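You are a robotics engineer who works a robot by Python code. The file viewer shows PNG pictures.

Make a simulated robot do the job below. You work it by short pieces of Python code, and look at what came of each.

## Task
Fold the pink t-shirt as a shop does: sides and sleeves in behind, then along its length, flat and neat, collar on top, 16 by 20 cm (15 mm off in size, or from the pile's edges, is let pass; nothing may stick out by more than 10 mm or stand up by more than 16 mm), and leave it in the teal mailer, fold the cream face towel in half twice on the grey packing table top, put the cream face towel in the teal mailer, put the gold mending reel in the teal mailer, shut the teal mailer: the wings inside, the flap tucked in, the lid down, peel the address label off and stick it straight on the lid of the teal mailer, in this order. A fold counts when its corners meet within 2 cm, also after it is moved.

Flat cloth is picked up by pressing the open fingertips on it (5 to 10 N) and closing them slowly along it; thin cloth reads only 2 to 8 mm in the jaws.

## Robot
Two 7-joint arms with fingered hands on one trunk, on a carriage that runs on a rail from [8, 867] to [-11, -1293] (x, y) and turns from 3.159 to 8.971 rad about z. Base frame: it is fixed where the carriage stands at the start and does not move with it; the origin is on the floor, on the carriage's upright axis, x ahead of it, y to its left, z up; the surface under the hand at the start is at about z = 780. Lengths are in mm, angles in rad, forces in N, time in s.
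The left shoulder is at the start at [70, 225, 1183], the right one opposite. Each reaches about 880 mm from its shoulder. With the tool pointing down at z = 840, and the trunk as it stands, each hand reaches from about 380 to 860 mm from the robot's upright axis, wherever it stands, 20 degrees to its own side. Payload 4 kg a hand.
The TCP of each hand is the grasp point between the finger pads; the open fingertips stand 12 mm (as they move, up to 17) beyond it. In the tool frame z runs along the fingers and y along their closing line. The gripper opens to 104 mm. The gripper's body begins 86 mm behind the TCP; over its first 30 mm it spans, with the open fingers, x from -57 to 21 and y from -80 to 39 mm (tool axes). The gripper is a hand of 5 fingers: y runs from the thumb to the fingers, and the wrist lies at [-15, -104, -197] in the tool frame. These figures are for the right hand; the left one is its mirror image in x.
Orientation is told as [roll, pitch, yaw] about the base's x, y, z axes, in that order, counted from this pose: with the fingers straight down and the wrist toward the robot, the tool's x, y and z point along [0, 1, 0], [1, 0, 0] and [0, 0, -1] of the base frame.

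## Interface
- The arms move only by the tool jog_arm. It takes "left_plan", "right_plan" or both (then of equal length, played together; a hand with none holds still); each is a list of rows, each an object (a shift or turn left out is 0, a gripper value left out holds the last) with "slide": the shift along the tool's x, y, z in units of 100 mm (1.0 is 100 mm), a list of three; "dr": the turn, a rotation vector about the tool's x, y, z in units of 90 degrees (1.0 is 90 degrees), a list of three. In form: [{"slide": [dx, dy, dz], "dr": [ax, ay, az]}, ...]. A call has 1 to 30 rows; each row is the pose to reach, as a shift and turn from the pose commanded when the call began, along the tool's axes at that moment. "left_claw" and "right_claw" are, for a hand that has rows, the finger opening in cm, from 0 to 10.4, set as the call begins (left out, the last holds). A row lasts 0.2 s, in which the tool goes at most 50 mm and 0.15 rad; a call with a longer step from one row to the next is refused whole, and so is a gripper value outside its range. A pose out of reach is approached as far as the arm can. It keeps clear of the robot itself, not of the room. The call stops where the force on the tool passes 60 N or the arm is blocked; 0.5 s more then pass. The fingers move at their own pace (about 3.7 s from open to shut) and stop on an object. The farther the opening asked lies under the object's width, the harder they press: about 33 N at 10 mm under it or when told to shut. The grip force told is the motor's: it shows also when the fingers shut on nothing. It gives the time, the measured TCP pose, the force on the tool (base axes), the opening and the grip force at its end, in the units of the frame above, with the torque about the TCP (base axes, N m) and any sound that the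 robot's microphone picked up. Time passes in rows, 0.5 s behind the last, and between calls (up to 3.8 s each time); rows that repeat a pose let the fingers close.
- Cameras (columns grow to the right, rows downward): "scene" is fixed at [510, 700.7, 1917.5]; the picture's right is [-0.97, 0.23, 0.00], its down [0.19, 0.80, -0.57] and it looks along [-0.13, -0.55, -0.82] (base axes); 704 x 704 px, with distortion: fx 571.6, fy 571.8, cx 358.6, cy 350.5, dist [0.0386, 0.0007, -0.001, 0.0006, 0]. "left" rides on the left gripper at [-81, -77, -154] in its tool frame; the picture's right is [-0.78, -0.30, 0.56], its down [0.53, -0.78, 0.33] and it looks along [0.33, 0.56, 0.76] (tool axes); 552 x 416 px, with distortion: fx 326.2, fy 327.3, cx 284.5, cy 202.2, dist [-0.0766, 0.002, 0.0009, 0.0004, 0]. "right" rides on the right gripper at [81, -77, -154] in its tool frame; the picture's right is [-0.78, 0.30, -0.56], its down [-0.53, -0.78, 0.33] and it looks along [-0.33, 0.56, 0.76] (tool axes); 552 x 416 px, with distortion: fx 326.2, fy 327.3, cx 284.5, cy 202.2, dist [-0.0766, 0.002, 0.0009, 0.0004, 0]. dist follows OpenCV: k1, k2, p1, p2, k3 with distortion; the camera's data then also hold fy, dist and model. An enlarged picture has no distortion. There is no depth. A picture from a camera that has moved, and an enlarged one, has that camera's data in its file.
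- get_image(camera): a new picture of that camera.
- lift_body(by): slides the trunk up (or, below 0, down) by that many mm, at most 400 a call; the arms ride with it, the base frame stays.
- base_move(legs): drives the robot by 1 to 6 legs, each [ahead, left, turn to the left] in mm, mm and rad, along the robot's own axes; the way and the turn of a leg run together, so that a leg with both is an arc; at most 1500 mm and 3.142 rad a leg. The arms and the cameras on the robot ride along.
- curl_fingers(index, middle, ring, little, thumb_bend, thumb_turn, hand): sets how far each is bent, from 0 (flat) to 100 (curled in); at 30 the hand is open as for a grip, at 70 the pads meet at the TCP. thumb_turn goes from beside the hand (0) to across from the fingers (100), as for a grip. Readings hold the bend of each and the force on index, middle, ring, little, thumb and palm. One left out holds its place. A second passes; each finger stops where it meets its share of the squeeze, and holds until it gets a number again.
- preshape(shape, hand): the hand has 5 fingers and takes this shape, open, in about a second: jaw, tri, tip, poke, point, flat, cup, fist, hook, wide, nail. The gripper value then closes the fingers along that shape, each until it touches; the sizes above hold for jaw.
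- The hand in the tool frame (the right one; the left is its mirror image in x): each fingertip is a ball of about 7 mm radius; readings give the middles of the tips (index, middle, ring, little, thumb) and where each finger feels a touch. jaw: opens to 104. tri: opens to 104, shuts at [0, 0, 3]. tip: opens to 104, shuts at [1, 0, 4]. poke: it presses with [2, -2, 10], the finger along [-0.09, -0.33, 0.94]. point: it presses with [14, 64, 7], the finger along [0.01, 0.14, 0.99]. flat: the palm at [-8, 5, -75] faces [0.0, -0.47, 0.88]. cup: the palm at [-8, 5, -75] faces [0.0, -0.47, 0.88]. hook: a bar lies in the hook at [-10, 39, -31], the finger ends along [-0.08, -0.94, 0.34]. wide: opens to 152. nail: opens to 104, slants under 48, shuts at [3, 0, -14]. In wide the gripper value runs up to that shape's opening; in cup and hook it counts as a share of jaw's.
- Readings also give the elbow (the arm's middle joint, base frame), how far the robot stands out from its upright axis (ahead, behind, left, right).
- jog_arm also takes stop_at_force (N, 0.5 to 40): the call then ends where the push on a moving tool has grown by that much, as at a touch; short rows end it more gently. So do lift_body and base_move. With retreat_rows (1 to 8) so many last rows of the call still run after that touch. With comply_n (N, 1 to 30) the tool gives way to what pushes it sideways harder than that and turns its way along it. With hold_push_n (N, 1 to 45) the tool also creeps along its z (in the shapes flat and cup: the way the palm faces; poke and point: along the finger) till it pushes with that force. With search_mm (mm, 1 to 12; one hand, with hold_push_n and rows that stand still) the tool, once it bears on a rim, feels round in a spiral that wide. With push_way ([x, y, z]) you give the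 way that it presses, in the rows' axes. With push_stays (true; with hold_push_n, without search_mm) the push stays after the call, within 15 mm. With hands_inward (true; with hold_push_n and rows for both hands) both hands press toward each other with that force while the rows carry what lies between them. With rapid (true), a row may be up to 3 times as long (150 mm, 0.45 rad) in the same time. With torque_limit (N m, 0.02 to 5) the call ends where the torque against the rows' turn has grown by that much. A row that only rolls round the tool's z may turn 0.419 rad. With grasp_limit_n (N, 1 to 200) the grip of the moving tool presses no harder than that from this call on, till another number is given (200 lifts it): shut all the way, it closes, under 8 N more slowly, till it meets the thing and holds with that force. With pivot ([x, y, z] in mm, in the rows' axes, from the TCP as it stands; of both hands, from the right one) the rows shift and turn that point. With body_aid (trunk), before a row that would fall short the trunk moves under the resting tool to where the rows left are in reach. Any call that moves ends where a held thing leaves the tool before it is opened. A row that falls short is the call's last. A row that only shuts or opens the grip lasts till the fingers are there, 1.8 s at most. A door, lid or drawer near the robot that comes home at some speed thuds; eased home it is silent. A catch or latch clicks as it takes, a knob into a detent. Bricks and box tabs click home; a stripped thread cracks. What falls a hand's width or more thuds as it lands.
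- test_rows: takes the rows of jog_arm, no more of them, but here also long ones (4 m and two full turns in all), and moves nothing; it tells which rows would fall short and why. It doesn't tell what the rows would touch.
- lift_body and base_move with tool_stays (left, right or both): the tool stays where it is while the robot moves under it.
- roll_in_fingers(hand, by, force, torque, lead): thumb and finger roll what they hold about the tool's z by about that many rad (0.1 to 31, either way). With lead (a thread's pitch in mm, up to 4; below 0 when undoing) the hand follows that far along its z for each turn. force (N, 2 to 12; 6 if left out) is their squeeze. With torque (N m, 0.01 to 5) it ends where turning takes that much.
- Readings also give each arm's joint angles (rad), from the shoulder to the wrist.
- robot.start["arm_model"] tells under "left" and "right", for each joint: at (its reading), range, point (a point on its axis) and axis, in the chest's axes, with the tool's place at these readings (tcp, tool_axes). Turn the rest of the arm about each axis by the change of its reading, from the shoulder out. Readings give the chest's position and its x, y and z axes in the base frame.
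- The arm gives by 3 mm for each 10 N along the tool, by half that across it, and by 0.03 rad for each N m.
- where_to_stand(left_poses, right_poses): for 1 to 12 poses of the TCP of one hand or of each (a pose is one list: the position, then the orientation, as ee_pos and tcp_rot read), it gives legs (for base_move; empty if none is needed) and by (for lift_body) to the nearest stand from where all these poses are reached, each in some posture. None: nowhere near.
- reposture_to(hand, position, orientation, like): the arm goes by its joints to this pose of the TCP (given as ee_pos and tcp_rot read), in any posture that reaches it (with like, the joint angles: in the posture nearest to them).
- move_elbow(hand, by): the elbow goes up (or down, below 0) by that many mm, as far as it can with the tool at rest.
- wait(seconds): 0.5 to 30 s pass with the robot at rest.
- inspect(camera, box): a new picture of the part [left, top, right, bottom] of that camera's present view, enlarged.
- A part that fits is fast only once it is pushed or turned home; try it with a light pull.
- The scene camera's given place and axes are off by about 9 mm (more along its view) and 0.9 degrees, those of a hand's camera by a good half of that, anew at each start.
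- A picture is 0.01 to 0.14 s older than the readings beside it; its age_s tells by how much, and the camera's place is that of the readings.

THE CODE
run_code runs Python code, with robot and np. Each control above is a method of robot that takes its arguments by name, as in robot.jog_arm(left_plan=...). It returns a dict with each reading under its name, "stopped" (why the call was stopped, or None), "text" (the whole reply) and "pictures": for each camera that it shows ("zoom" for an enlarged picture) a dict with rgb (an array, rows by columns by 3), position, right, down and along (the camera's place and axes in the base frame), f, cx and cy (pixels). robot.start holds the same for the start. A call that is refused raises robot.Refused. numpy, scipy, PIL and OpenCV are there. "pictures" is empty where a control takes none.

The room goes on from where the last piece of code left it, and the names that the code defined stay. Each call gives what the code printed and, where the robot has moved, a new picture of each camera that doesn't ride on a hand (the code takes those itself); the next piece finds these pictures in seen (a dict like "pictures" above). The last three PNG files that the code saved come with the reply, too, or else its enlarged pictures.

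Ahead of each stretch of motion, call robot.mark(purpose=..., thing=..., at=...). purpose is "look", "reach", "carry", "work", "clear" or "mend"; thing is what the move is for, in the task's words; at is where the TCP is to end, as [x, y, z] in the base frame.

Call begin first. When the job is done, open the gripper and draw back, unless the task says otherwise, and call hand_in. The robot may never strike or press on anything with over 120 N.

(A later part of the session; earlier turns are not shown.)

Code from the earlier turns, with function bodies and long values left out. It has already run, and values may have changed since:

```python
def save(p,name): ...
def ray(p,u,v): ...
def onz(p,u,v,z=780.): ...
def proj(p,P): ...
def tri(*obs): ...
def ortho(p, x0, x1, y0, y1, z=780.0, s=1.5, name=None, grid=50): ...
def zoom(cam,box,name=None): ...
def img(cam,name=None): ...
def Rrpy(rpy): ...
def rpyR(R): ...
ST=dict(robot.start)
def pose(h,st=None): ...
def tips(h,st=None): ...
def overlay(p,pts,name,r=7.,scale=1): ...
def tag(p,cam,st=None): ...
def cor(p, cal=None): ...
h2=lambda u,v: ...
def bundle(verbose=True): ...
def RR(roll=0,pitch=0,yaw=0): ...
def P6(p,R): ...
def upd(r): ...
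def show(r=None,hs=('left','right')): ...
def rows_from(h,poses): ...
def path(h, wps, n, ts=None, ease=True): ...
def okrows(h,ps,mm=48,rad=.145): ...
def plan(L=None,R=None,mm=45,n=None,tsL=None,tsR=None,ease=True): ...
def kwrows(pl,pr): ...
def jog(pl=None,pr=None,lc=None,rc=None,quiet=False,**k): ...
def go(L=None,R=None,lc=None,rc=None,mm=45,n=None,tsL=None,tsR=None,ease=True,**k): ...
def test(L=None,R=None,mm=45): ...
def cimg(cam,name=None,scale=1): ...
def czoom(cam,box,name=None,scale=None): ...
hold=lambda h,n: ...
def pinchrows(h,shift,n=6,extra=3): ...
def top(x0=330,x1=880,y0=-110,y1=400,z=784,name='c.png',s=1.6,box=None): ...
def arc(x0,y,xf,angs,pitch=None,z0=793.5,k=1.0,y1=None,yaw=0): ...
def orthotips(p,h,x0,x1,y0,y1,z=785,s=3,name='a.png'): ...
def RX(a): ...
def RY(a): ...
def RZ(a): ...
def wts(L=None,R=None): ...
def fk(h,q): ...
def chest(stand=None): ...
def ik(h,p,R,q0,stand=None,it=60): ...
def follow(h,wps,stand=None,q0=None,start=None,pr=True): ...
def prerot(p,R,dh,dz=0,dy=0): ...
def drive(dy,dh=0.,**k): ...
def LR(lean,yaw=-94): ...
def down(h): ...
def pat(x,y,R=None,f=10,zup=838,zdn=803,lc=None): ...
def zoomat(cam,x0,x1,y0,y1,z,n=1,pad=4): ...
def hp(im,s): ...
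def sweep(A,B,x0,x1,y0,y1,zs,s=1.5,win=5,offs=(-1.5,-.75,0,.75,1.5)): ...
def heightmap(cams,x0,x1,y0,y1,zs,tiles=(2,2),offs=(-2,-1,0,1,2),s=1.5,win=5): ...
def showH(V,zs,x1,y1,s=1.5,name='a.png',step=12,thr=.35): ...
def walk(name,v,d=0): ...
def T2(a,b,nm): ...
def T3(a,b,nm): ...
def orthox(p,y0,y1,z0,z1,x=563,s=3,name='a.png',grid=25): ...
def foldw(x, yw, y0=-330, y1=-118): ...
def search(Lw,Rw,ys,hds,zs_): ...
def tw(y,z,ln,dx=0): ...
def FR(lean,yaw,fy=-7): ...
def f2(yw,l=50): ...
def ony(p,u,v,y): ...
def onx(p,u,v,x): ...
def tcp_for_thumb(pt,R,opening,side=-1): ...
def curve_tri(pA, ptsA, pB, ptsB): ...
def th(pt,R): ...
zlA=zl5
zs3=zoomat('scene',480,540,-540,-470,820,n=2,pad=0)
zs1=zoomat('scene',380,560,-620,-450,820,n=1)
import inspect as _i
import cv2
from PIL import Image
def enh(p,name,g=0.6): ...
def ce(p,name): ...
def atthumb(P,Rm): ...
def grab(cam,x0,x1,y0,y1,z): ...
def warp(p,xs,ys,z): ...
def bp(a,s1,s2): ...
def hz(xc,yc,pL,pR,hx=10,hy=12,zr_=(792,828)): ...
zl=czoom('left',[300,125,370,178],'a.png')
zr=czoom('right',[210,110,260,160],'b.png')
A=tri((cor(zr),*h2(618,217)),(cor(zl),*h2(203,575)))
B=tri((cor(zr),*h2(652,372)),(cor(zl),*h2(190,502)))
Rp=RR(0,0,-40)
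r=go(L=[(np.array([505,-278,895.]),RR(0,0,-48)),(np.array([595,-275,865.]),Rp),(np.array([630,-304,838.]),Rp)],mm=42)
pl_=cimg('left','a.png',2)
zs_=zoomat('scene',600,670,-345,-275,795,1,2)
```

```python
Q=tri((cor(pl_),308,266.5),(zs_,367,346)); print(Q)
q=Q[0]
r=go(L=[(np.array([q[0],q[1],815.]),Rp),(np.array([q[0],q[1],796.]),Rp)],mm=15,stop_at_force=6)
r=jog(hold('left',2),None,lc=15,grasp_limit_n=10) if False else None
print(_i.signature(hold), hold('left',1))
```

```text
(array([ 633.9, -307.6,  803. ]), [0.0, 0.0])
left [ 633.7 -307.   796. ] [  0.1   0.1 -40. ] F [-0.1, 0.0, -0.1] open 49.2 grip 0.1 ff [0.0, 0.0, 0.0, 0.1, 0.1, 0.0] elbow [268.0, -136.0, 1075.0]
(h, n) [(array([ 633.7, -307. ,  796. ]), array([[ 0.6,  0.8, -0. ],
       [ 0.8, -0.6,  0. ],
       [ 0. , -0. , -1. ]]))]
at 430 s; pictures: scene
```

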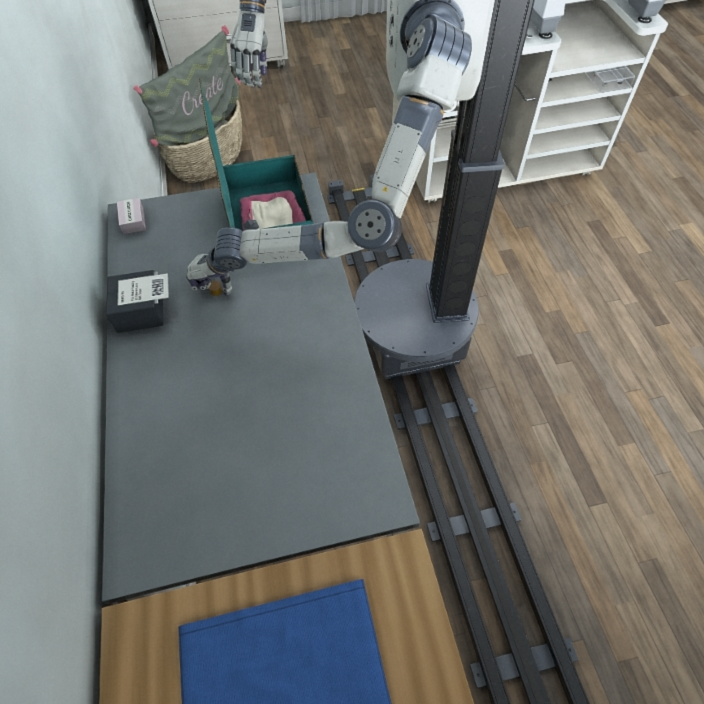

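```python
r=robot.jog_arm(left_plan=[{"slide":[0,0,0],"dr":[0,0,0]}]*2,left_claw=1.5,grasp_limit_n=10); upd(r); show(r,['left'])
print(ST['left_fingertips'])
pl_=cimg('left','a.png',2)
R0=RR(0,0,0)
Wc=[(np.array([630,-300,850.]),Rp),(np.array([590,-272,885.]),Rp),(np.array([500,-280,905.]),RR(0,0,-35)),(np.array([478,-400,905.]),RR(0,0,-25)),(np.array([490,-645,895.]),RR(0,0,-3)),(np.array([492,-652,870.]),R0)]
t=test(Wc,None)
_=follow('left',Wc+[(np.array([492,-652,799.]),R0)])
```

```text
left [ 633.7 -306.9  796.2] [  0.1   0.1 -40. ] F [-0.2, 0.0, 0.0] open 26.7 grip 9.8 ff [4.2, 4.2, 0.1, 0.1, 8.2, 0.0] elbow [267.0, -136.0, 1075.0]
[[-8.6, 18.8, 4.0], [8.6, 18.6, 2.6], [23.8, -6.2, -63.0], [36.1, -7.5, -68.3], [-0.4, -19.8, 1.9]]
21 every row is in reach
left fingertips at the last pose, as now bent (base frame): [[511.0, -661.0, 867.0], [511.0, -643.0, 868.0], [485.0, -627.0, 934.0], [484.0, -615.0, 939.0], [472.0, -652.0, 869.0]]
left [ 630. -300.  850.] err 0.0 q [0.49, 0.8, -0.62, 1.37, 1.15, -0.85, -0.39] elb [ 262. -111. 1094.] wr [ 560. -221. 1047.]
left [ 590. -272.  885.] err 0.0 q [0.37, 0.97, -0.56, 1.58, 1.2, -0.85, -0.31] elb [ 228.  -66. 1122.] wr [ 520. -193. 1082.]
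left [ 500. -280.  905.] err 0.0 q [0.07, 1.19, -0.46, 1.97, 0.98, -0.75, 0.13] elb [ 172.  -20. 1169.] wr [ 423. -208. 1102.]
left [ 478. -400.  905.] err 17.3 q [0.16, 0.82, -0.57, 2.11, 0.46, -1.15, 0.55] elb [ 190.  -94. 1070.] wr [ 394. -339. 1097.]
left [ 490. -645.  895.] err 0.0 q [0.42, 0.03, -0.89, 1.7, -0.19, -1.58, 0.97] elb [ 247. -352.  998.] wr [ 386. -625. 1092.]
left [ 492. -652.  870.] err 0.0 q [0.42, 0.01, -0.91, 1.61, -0.23, -1.54, 1.04] elb [ 243. -360.  997.] wr [ 387. -637. 1067.]
left [ 492. -652.  799.] err 0.0 q [0.38, 0.01, -0.95, 1.43, -0.26, -1.35, 1.13] elb [ 233. -356.  992.] wr [ 387. -637.  996.]
at 431 s; pictures: scene, a.png
```

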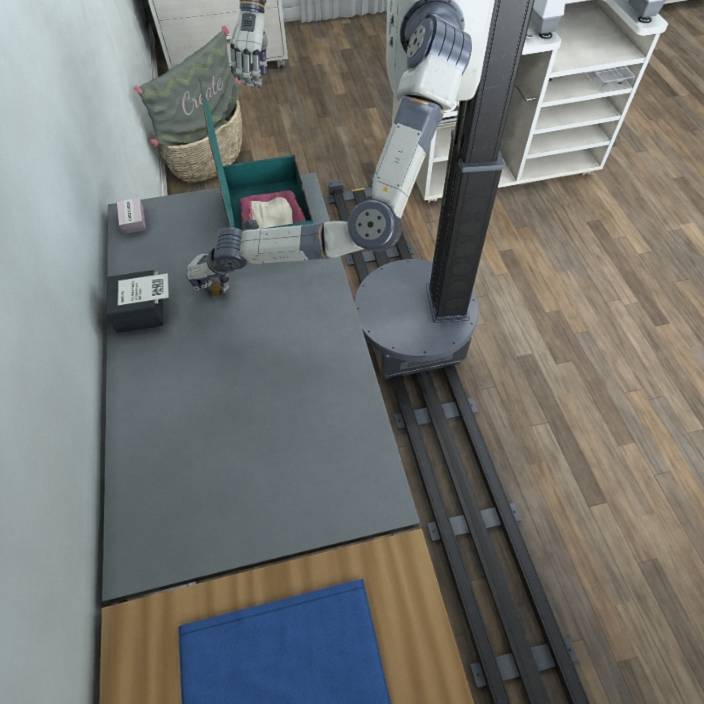

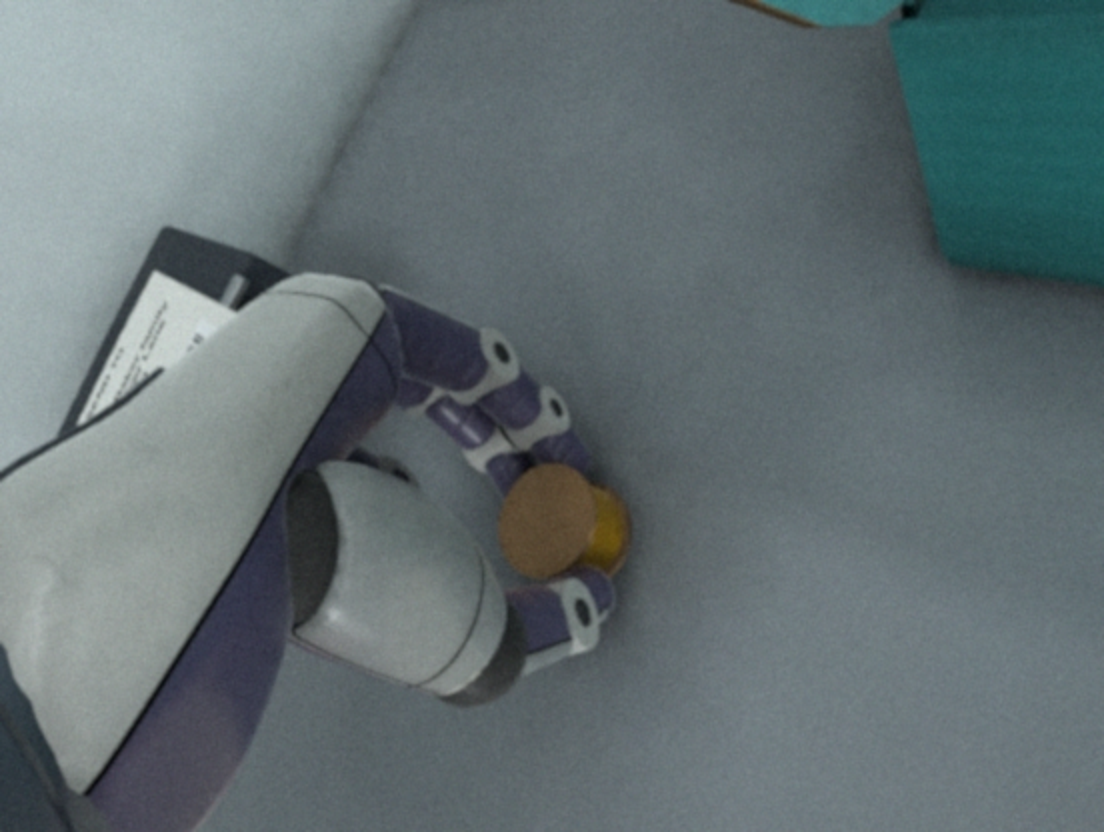

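```python
Wc=[(np.array([630,-300,850.]),Rp),(np.array([590,-272,885.]),Rp),(np.array([505,-282,900.]),RR(0,0,-42)),(np.array([483,-400,900.]),RR(0,0,-38)),(np.array([488,-640,892.]),RR(0,0,-5)),(np.array([490,-650,868.]),R0)]
Wr=[(np.array([460,-800,1075.]),RX(20)@RR(0,0,40)),(np.array([555,-805,1065.]),LR(45,0)),(np.array([555,-805,1065.]),LR(45,0))]
t=test(Wc,Wr)
_=follow('right',Wr)
print(ST['trunk travel left (down, up)'],ST['robot x, y, heading'],ST['chest position'])
import types
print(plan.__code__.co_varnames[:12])
```

```text
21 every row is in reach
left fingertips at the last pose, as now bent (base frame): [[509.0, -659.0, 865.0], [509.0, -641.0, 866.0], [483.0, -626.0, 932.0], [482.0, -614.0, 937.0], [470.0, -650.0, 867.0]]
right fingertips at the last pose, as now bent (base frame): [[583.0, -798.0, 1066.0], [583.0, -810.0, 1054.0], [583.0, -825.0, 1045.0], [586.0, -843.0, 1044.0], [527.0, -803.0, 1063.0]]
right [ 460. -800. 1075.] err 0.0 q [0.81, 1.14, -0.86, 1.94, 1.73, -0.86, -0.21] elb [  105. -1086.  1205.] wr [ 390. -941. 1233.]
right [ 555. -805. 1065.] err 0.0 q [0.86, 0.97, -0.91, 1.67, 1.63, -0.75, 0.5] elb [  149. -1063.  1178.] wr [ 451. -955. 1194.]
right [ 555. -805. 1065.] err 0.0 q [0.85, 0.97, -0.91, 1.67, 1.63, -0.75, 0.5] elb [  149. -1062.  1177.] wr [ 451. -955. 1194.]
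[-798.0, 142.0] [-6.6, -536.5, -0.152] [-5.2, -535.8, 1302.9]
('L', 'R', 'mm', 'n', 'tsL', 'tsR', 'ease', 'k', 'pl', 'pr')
at 431 s; pictures: scene
```

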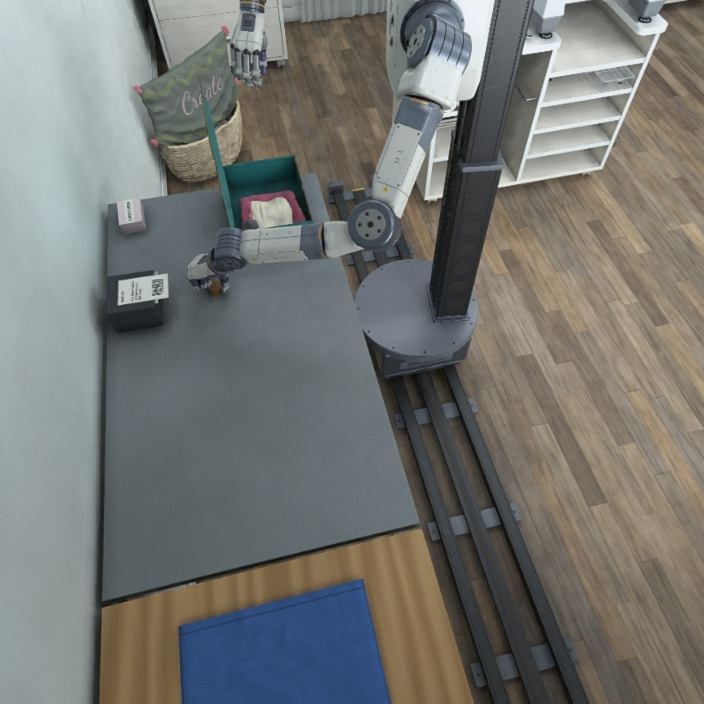

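```python
pl=plan(Wc,None,42)[0]; pr=plan(None,Wr[:2],45)[1]
print(len(pl),len(pr))
pr=pr+[pr[-1]]*(len(pl)-len(pr))
robot.mark(purpose='carry',thing='gold mending reel',at=[490,-652,799])
r=jog(pl,pr)
pl_=cimg('left','a.png',2)
pr_=cimg('right','b.png',2)
print(proj(cor(pl_),np.array([[504,-572,815.],[420,-555,815.]]))[0]*2)
```

```text
23 13
left [ 489.5 -650.   868.8] [-0.1 -0.2 -0.2] F [0.0, 0.0, 0.0] open 26.4 grip 9.9 ff [4.5, 4.1, 0.1, 0.0, 8.3, 0.1] elbow [230.0, -363.0, 991.0]
right [ 555.1 -804.9 1065.2] [45.1 -0.1  0.1] F [-0.6, 0.1, 0.9] open 39.6 grip 0.0 ff [0.0, 0.1, 0.0, 0.0, 0.1, 0.0] elbow [149.0, -1063.0, 1179.0]
[[473.6 611.5]
 [493.  856.6]]
at 437 s; pictures: scene, a.png, b.png
```

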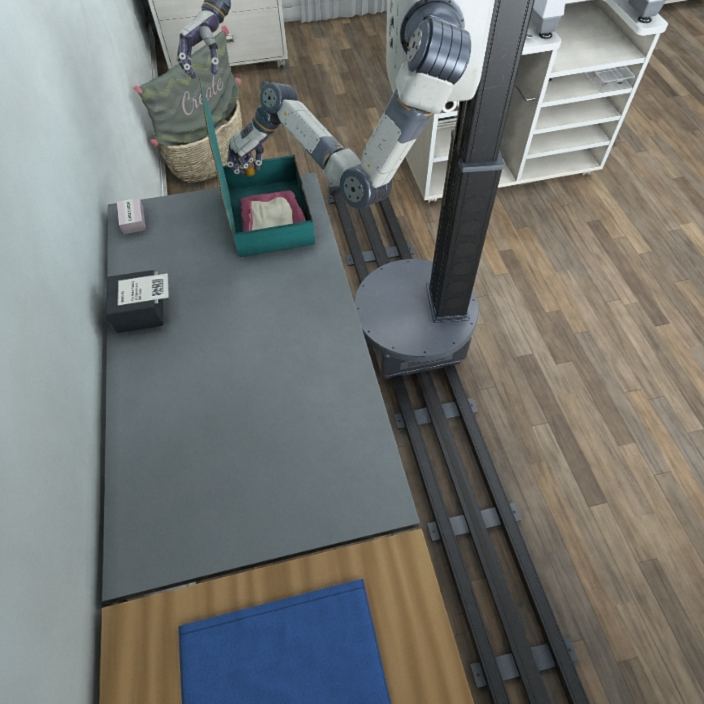

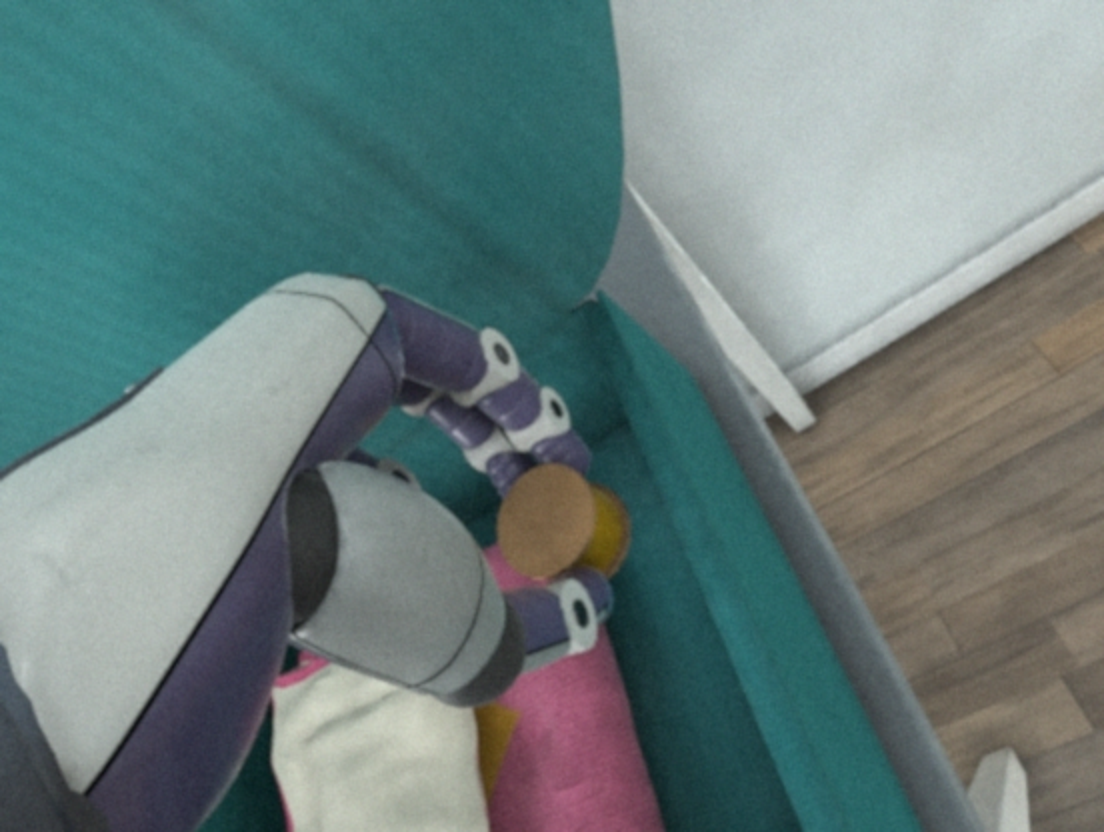

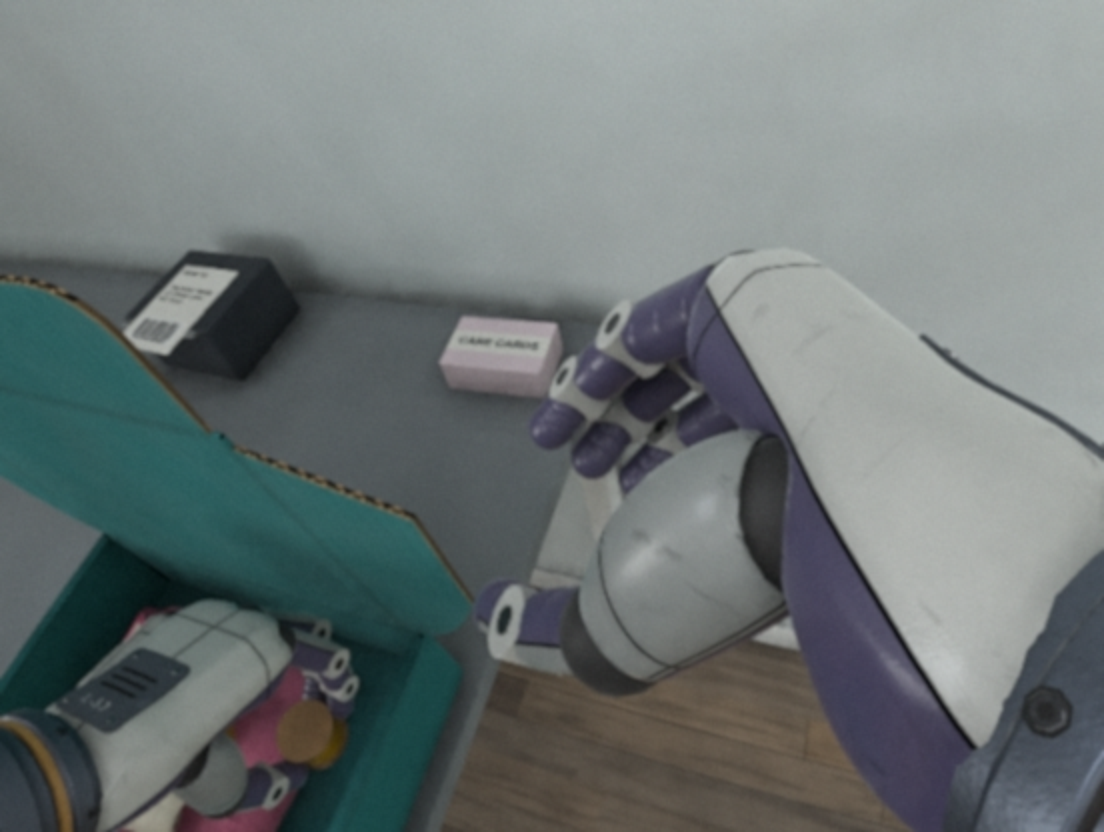

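```python
r=go(L=[(np.array([490,-651,812.]),R0)],mm=20)
r=go(L=[(np.array([490,-651,795.]),R0)],mm=4,ease=False,stop_at_force=2.5)
pl_=cimg('left','a.png',2)
zr=czoom('right',[60,290,230,416],'b.png')
```

```text
left [ 490.  -650.8  812.1] [-0.1 -0.1  0.3] F [-0.2, 0.0, 0.0] open 26.4 grip 9.0 ff [4.6, 3.9, 0.1, 0.1, 8.2, 0.0] elbow [218.0, -363.0, 986.0]
STOPPED: stopped in row 5 (left hand): the force on the tool changed by as much as was asked; the commanded pose now lies on the row's line, as far along as the tool got
left [ 490.1 -651.1  797.2] [-0.1 -0.1 -0.2] F [0.1, 0.0, 0.6] open 26.6 grip 10.6 ff [4.9, 4.0, 0.0, 0.0, 8.3, 0.0] elbow [216.0, -363.0, 985.0]
at 440 s; pictures: scene, a.png, b.png
```

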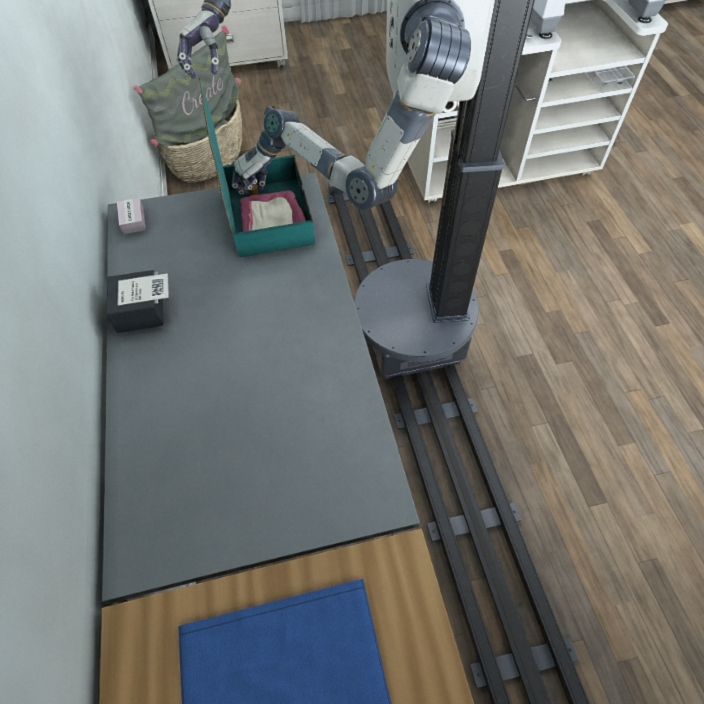

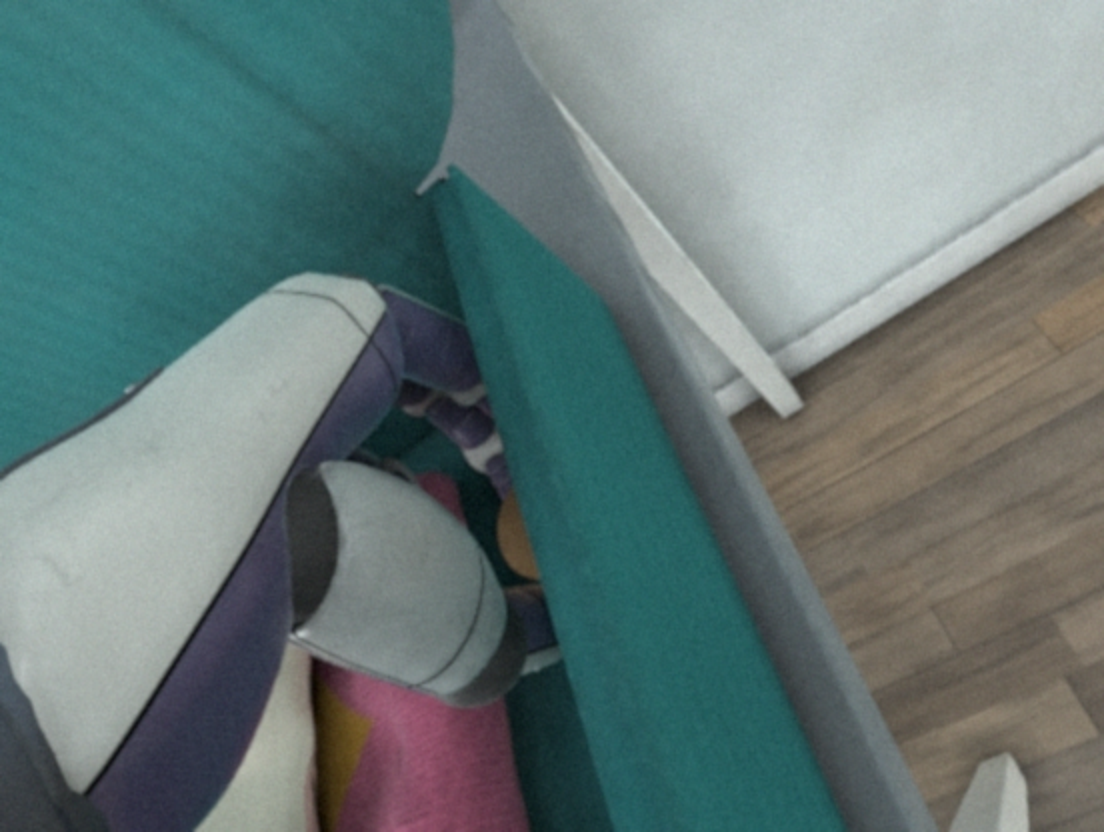

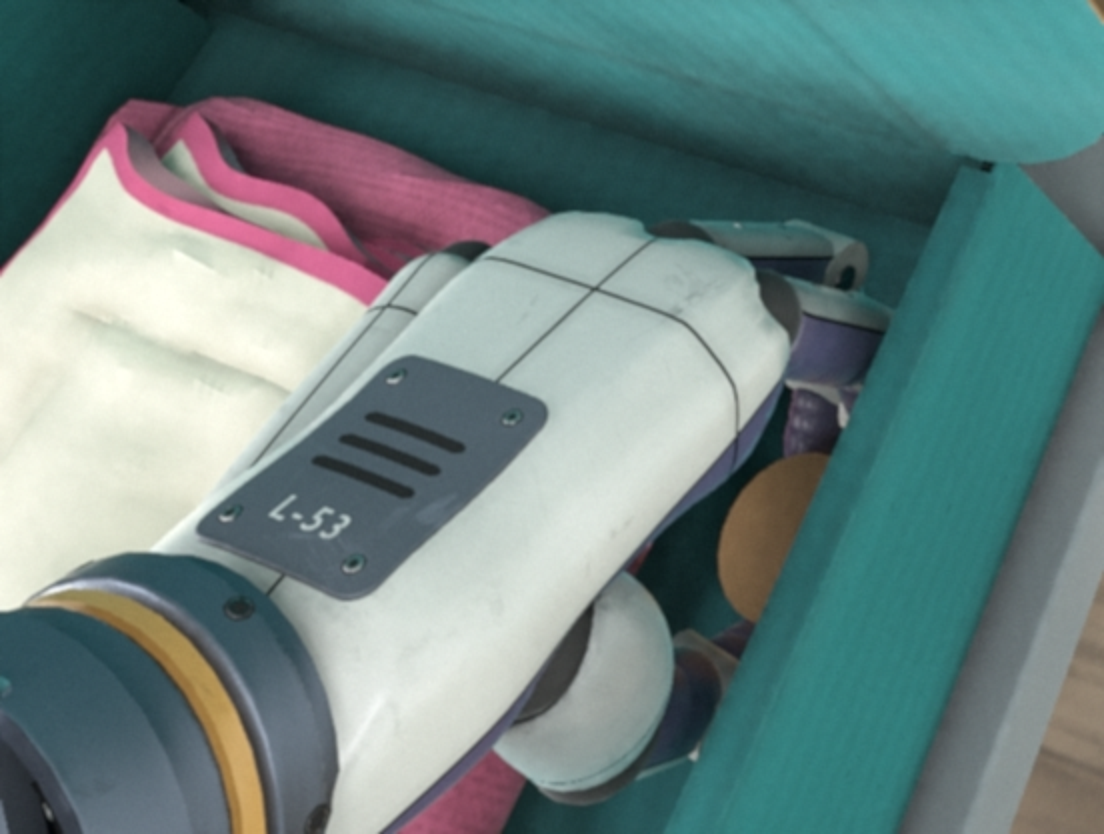

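```python
robot.mark(purpose='clear',thing='gold mending reel',at=[470,-480,960])
r=robot.jog_arm(left_plan=[{"slide":[0,0,0],"dr":[0,0,0]}],left_claw=4.4); upd(r); show(r,['left'])
r=go(L=[(np.array([490,-651,830.]),R0),(np.array([488,-645,885.]),R0),(np.array([478,-470,930.]),RR(0,0,-35))],mm=38)
zr=czoom('right',[50,290,230,416],'b.png')
zr2=czoom('right',[68,298,128,343],'a.png')
pl_=cimg('left','c.png',2)
```

```text
left [ 490.2 -651.1  796.9] [-0.1 -0.1 -0.2] F [-0.1, -0.1, 0.0] open 44.3 grip 0.1 ff [0.1, 0.1, 0.1, 0.1, 0.0, 0.0] elbow [216.0, -363.0, 985.0]
left [ 478.  -470.7  930.8] [  0.1   0.4 -35. ] F [0.0, -0.1, -0.1] open 44.3 grip 0.0 ff [0.1, 0.0, 0.1, 0.1, 0.1, 0.0] elbow [228.0, -143.0, 1045.0]
at 444 s; pictures: scene, b.png, a.png, c.png
```

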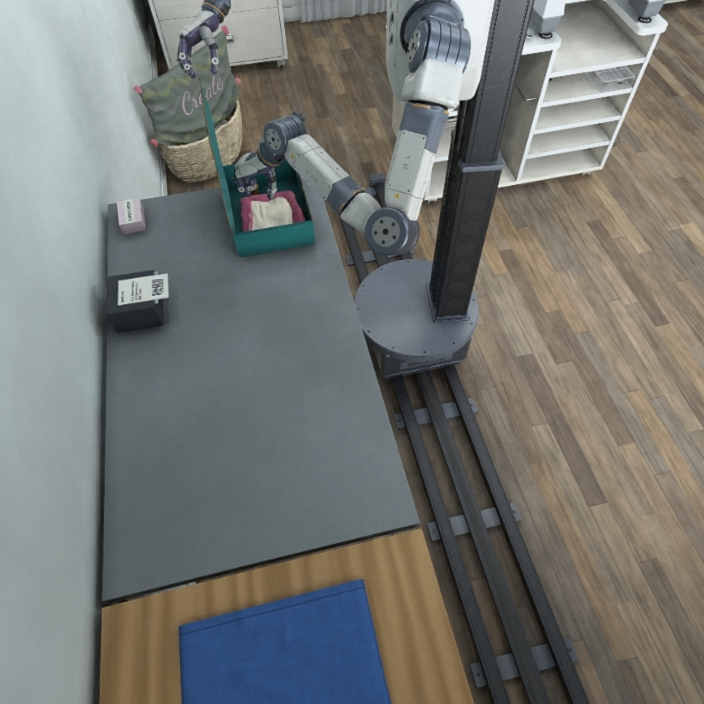

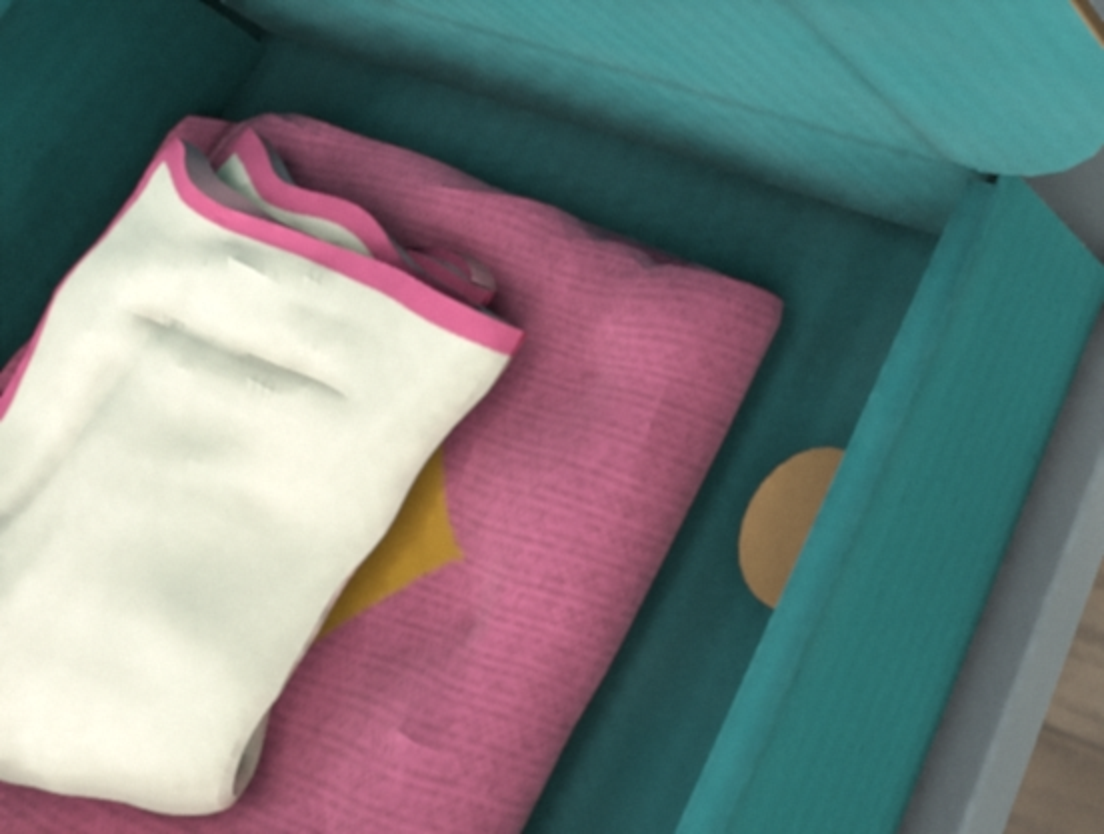

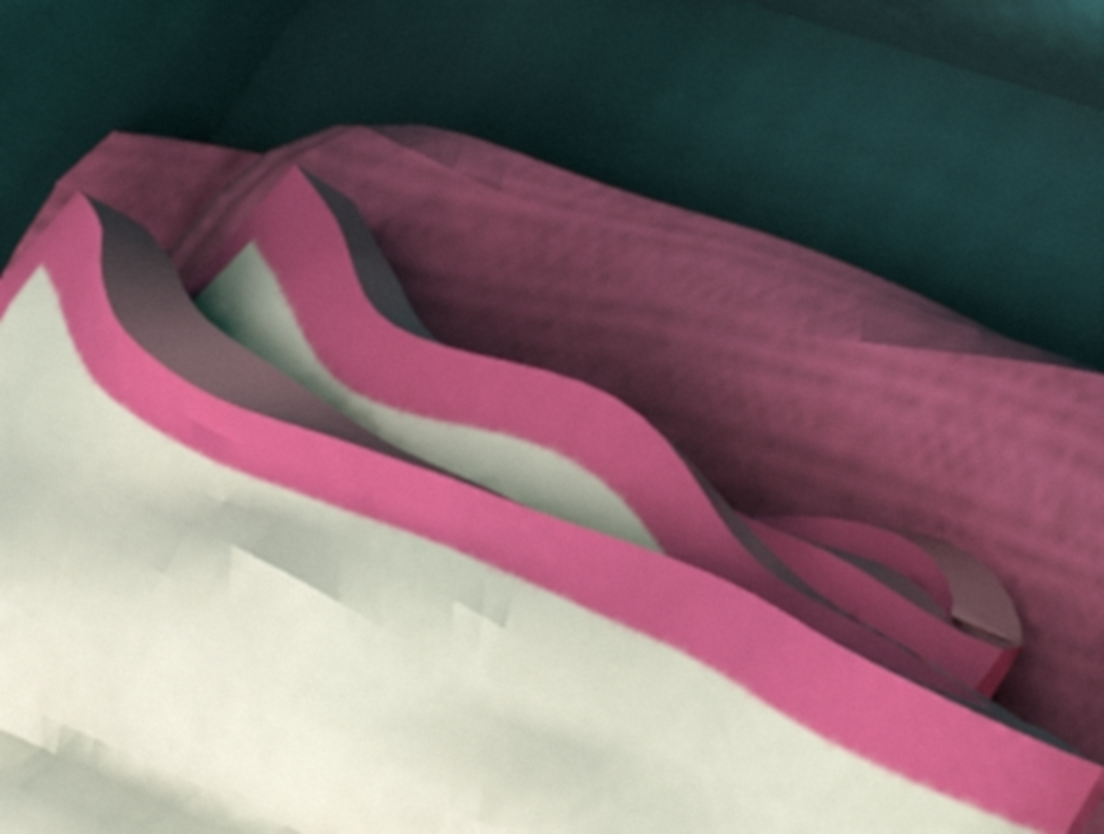

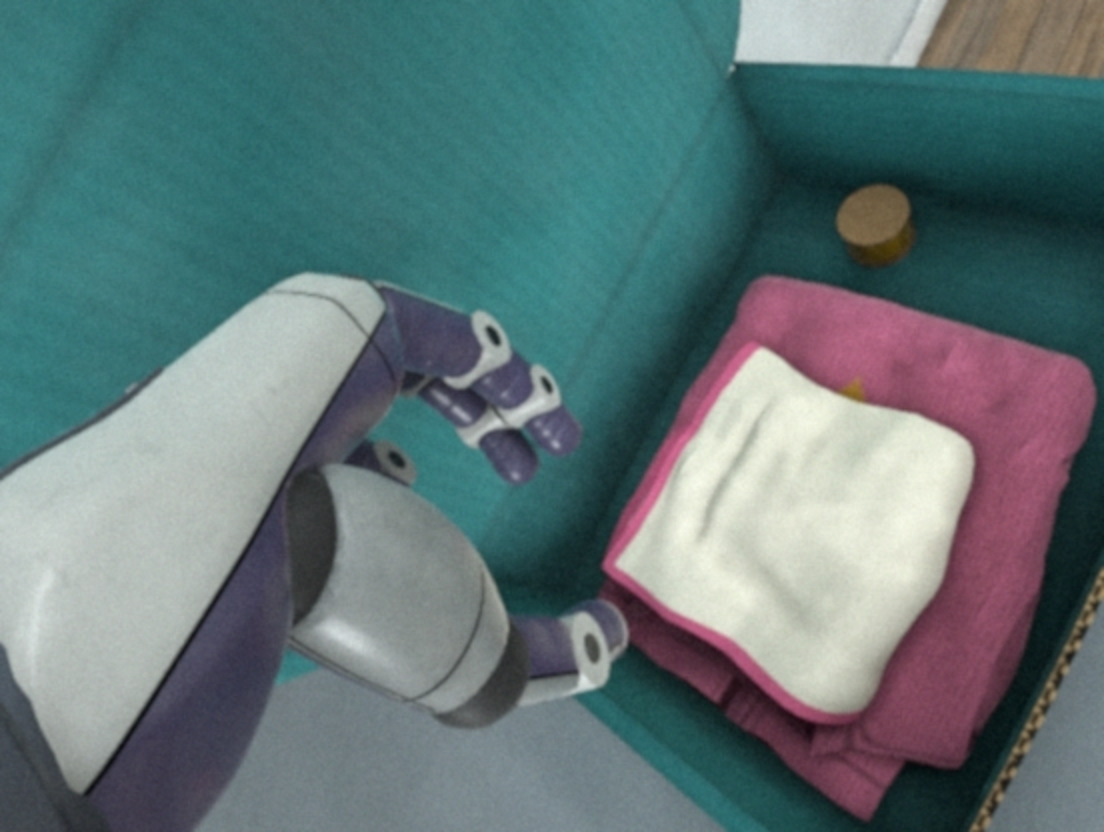

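```python
c=cor(zr2); cl=cor(pl_)
F=tri((cor(zr),*h2(523,333)),(cl,750/2,342/2)); print('top fold end',F)
for z in [808,812,816]:
    P=onz(c,*h2(1015,648),z); print(z,'low fold end',P,np.linalg.norm(P-F[0]),np.linalg.norm((P-F[0])[:2]),'low edge',onz(c,*h2(760,520),z),onz(c,*h2(860,520),z))
print('A',onz(c,*h2(80,193),819.2),'B',onz(c,*h2(300,167),810))
zl=czoom('left',[290,255,400,345],'a.png'); enh(zl,'a.png',0.6)
zr3=czoom('right',[70,303,100,326],'b.png'); enh(zr3,'b.png',0.7)
```

```text
top fold end (array([ 508.1, -570.4,  820.5]), [1.9, 1.9])
808 low fold end [ 513.6 -549.2  808. ] 25.258627107765356 21.95086660139823 low edge [ 516.6 -519.9  808. ] [ 518.9 -528.9  808. ]
812 low fold end [ 513.3 -552.2  812. ] 20.78738922664011 18.97177670386093 low edge [ 516.2 -523.1  812. ] [ 518.5 -532.   812. ]
816 low fold end [ 512.9 -555.2  816. ] 16.625284599365983 16.005727340840473 low edge [ 515.8 -526.4  816. ] [ 518.1 -535.2  816. ]
A [ 522.8 -446.9  819.2] B [ 531.2 -457.3  810. ]
at 444 s; pictures: a.png, b.png
```

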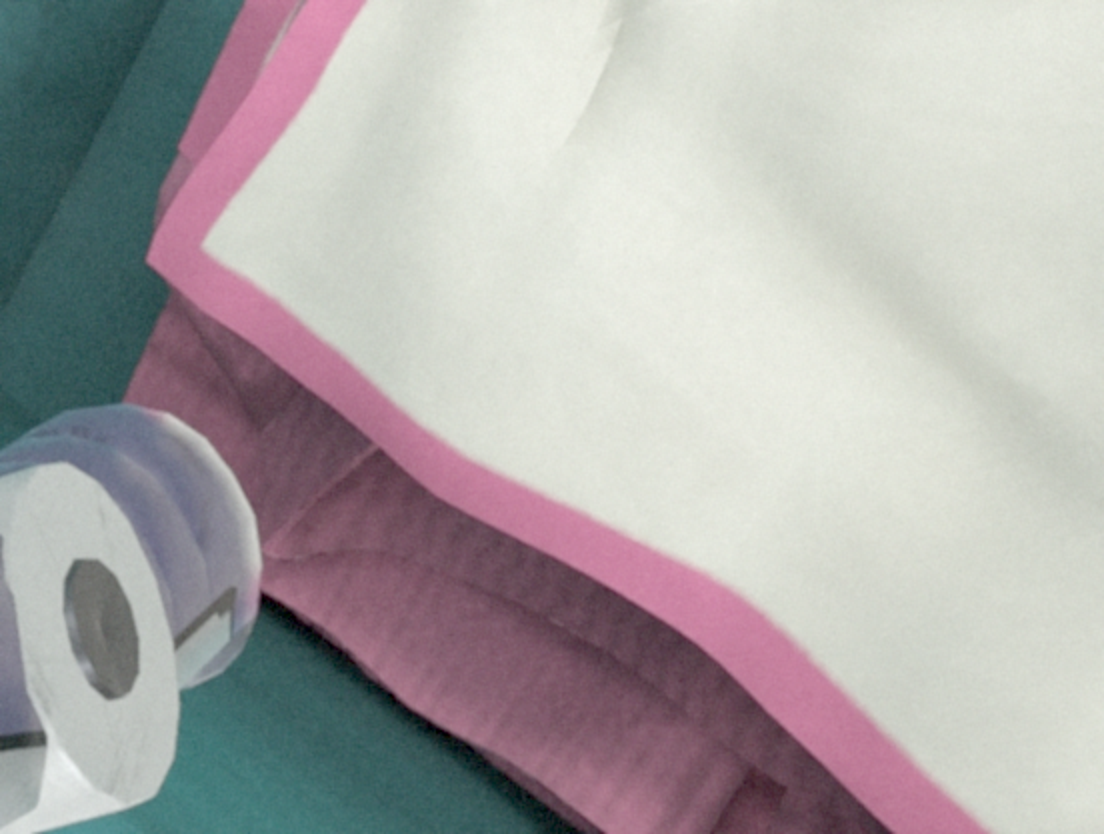

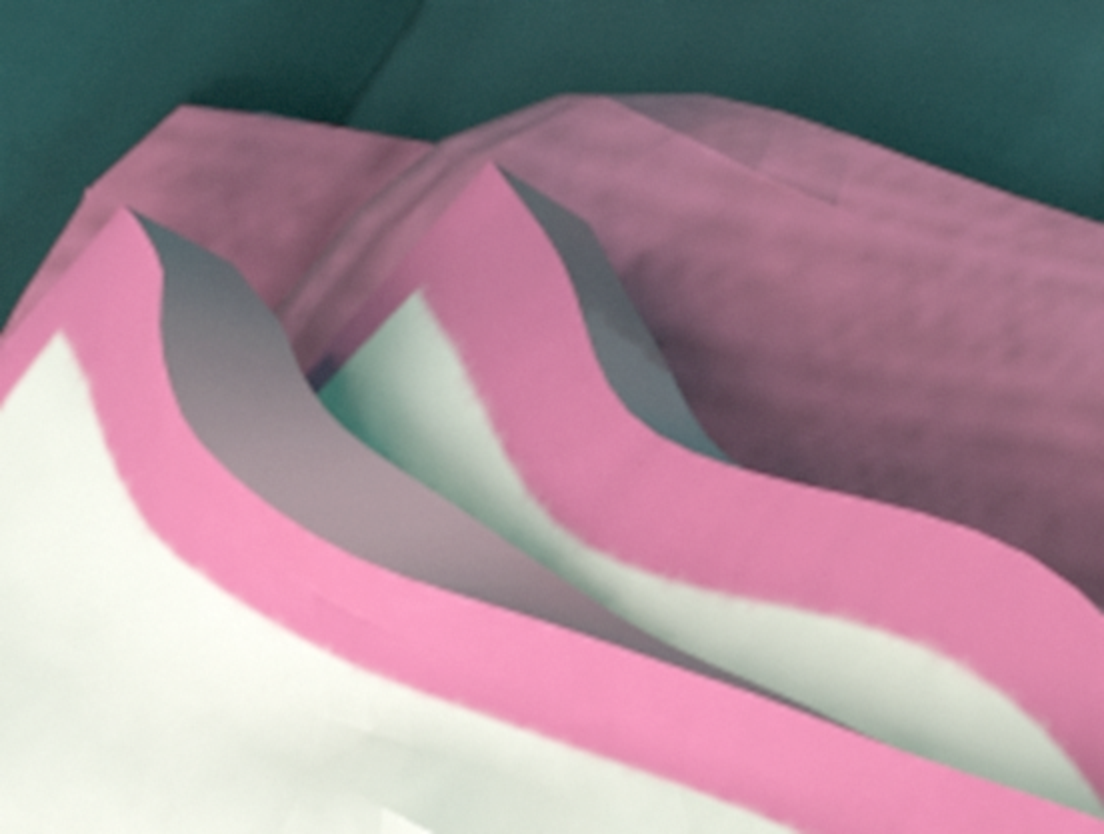

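```python
names=[k for k,v in globals().items() if isinstance(v,dict) and 'rgb' in v]
print(len(names))
tiles=[]
for k in names:
    im=Image.fromarray(globals()[k]['rgb']).resize((200,160)); a=np.array(im).copy()
    cv2.putText(a,k,(3,16),cv2.FONT_HERSHEY_SIMPLEX,0.6,(255,255,0),2); tiles.append(a)
while len(tiles)%7: tiles.append(np.zeros_like(tiles[0]))
rows=[np.hstack(tiles[i:i+7]) for i in range(0,len(tiles),7)]
Image.fromarray(np.vstack(rows[:7])).save('a.png')
if len(rows)>7: Image.fromarray(np.vstack(rows[7:14])).save('b.png')
```

```text
64
at 444 s; pictures: a.png, b.png
```

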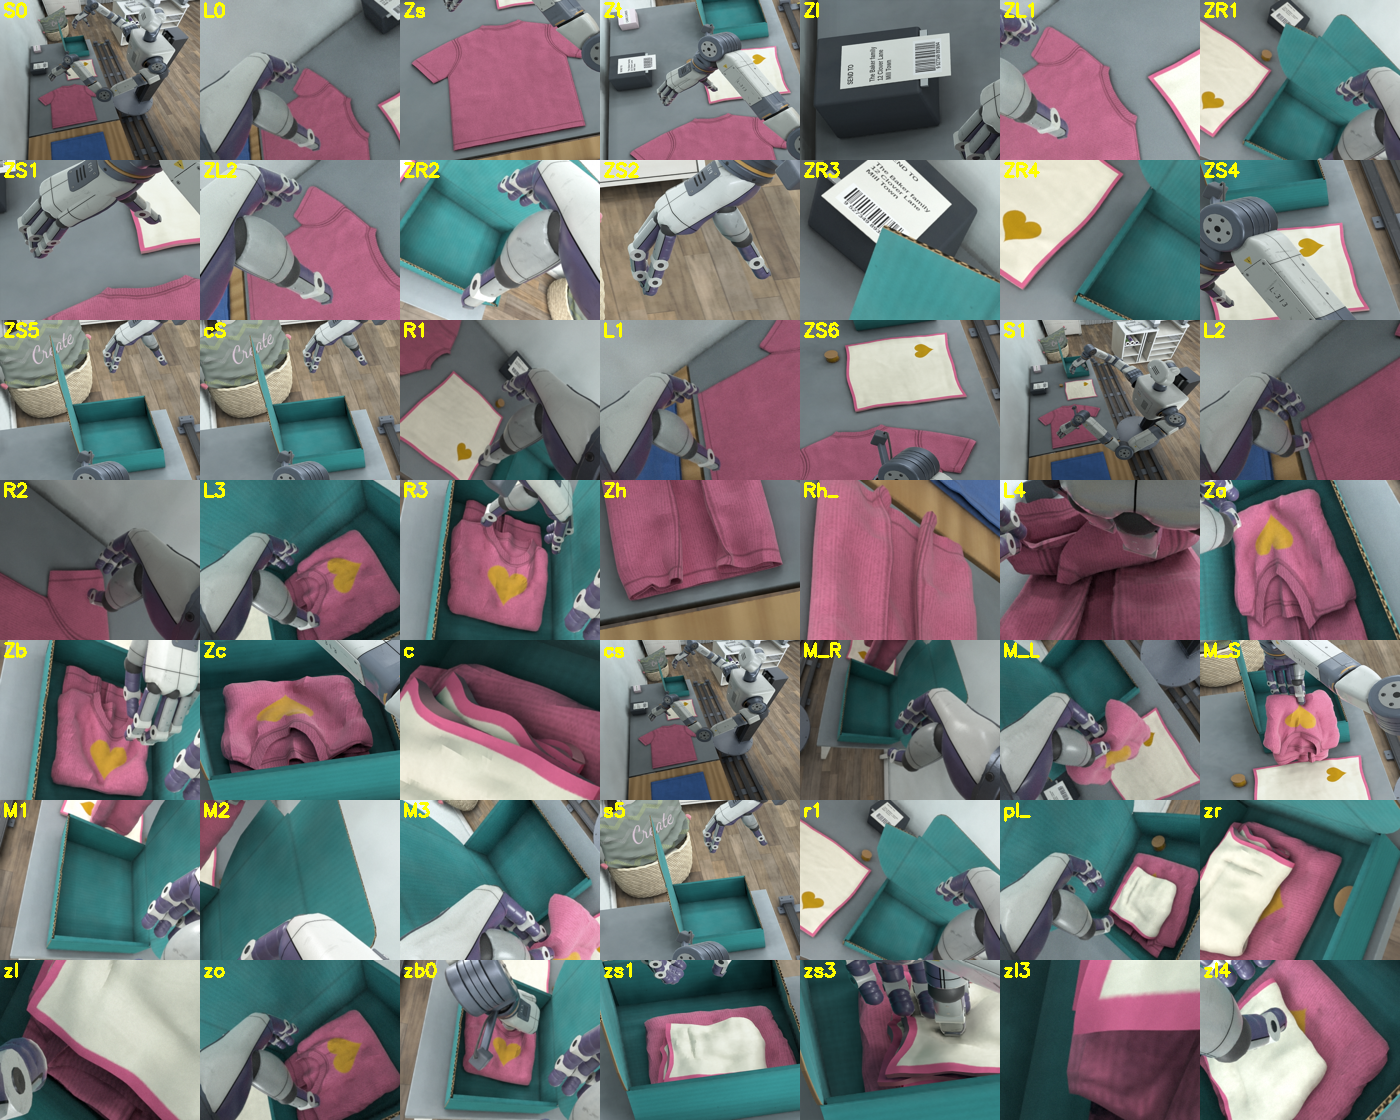

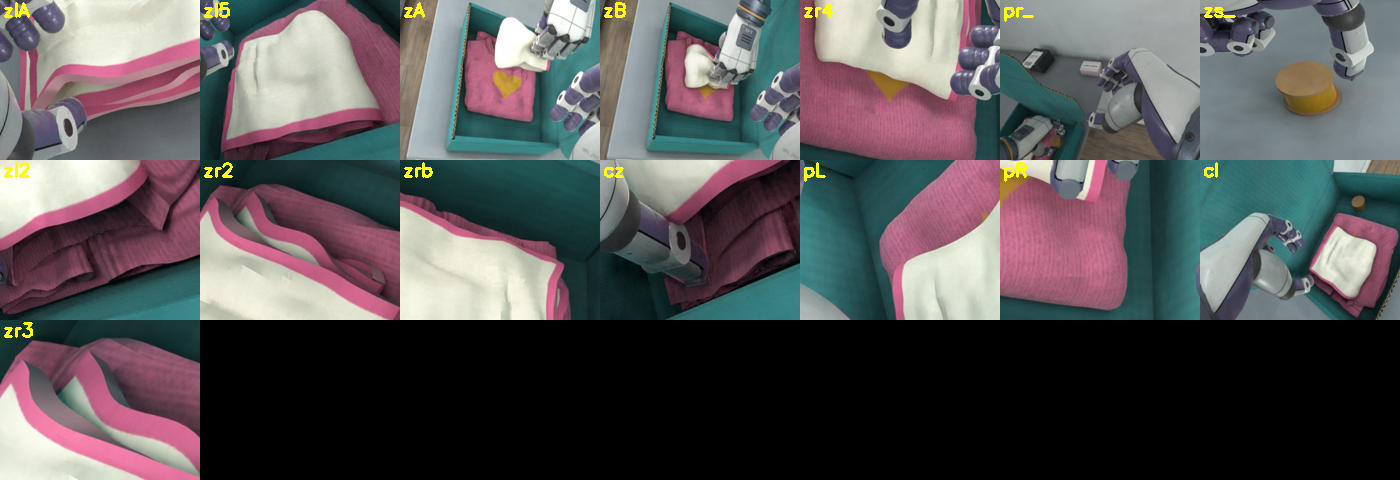

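```python
enh(zlA,'a.png',0.8)
im=zs3['rgb'].astype(float)/255
Image.fromarray((im**0.65*255).astype(np.uint8)).resize((1056,1056),Image.BICUBIC).save('b.png')
im=zs1['rgb'].astype(float)/255
Image.fromarray((im**0.75*255).astype(np.uint8)[200:600,100:500]).resize((1056,1056),Image.BICUBIC).save('c.png')
```

```text
at 444 s; pictures: a.png, b.png, c.png
```

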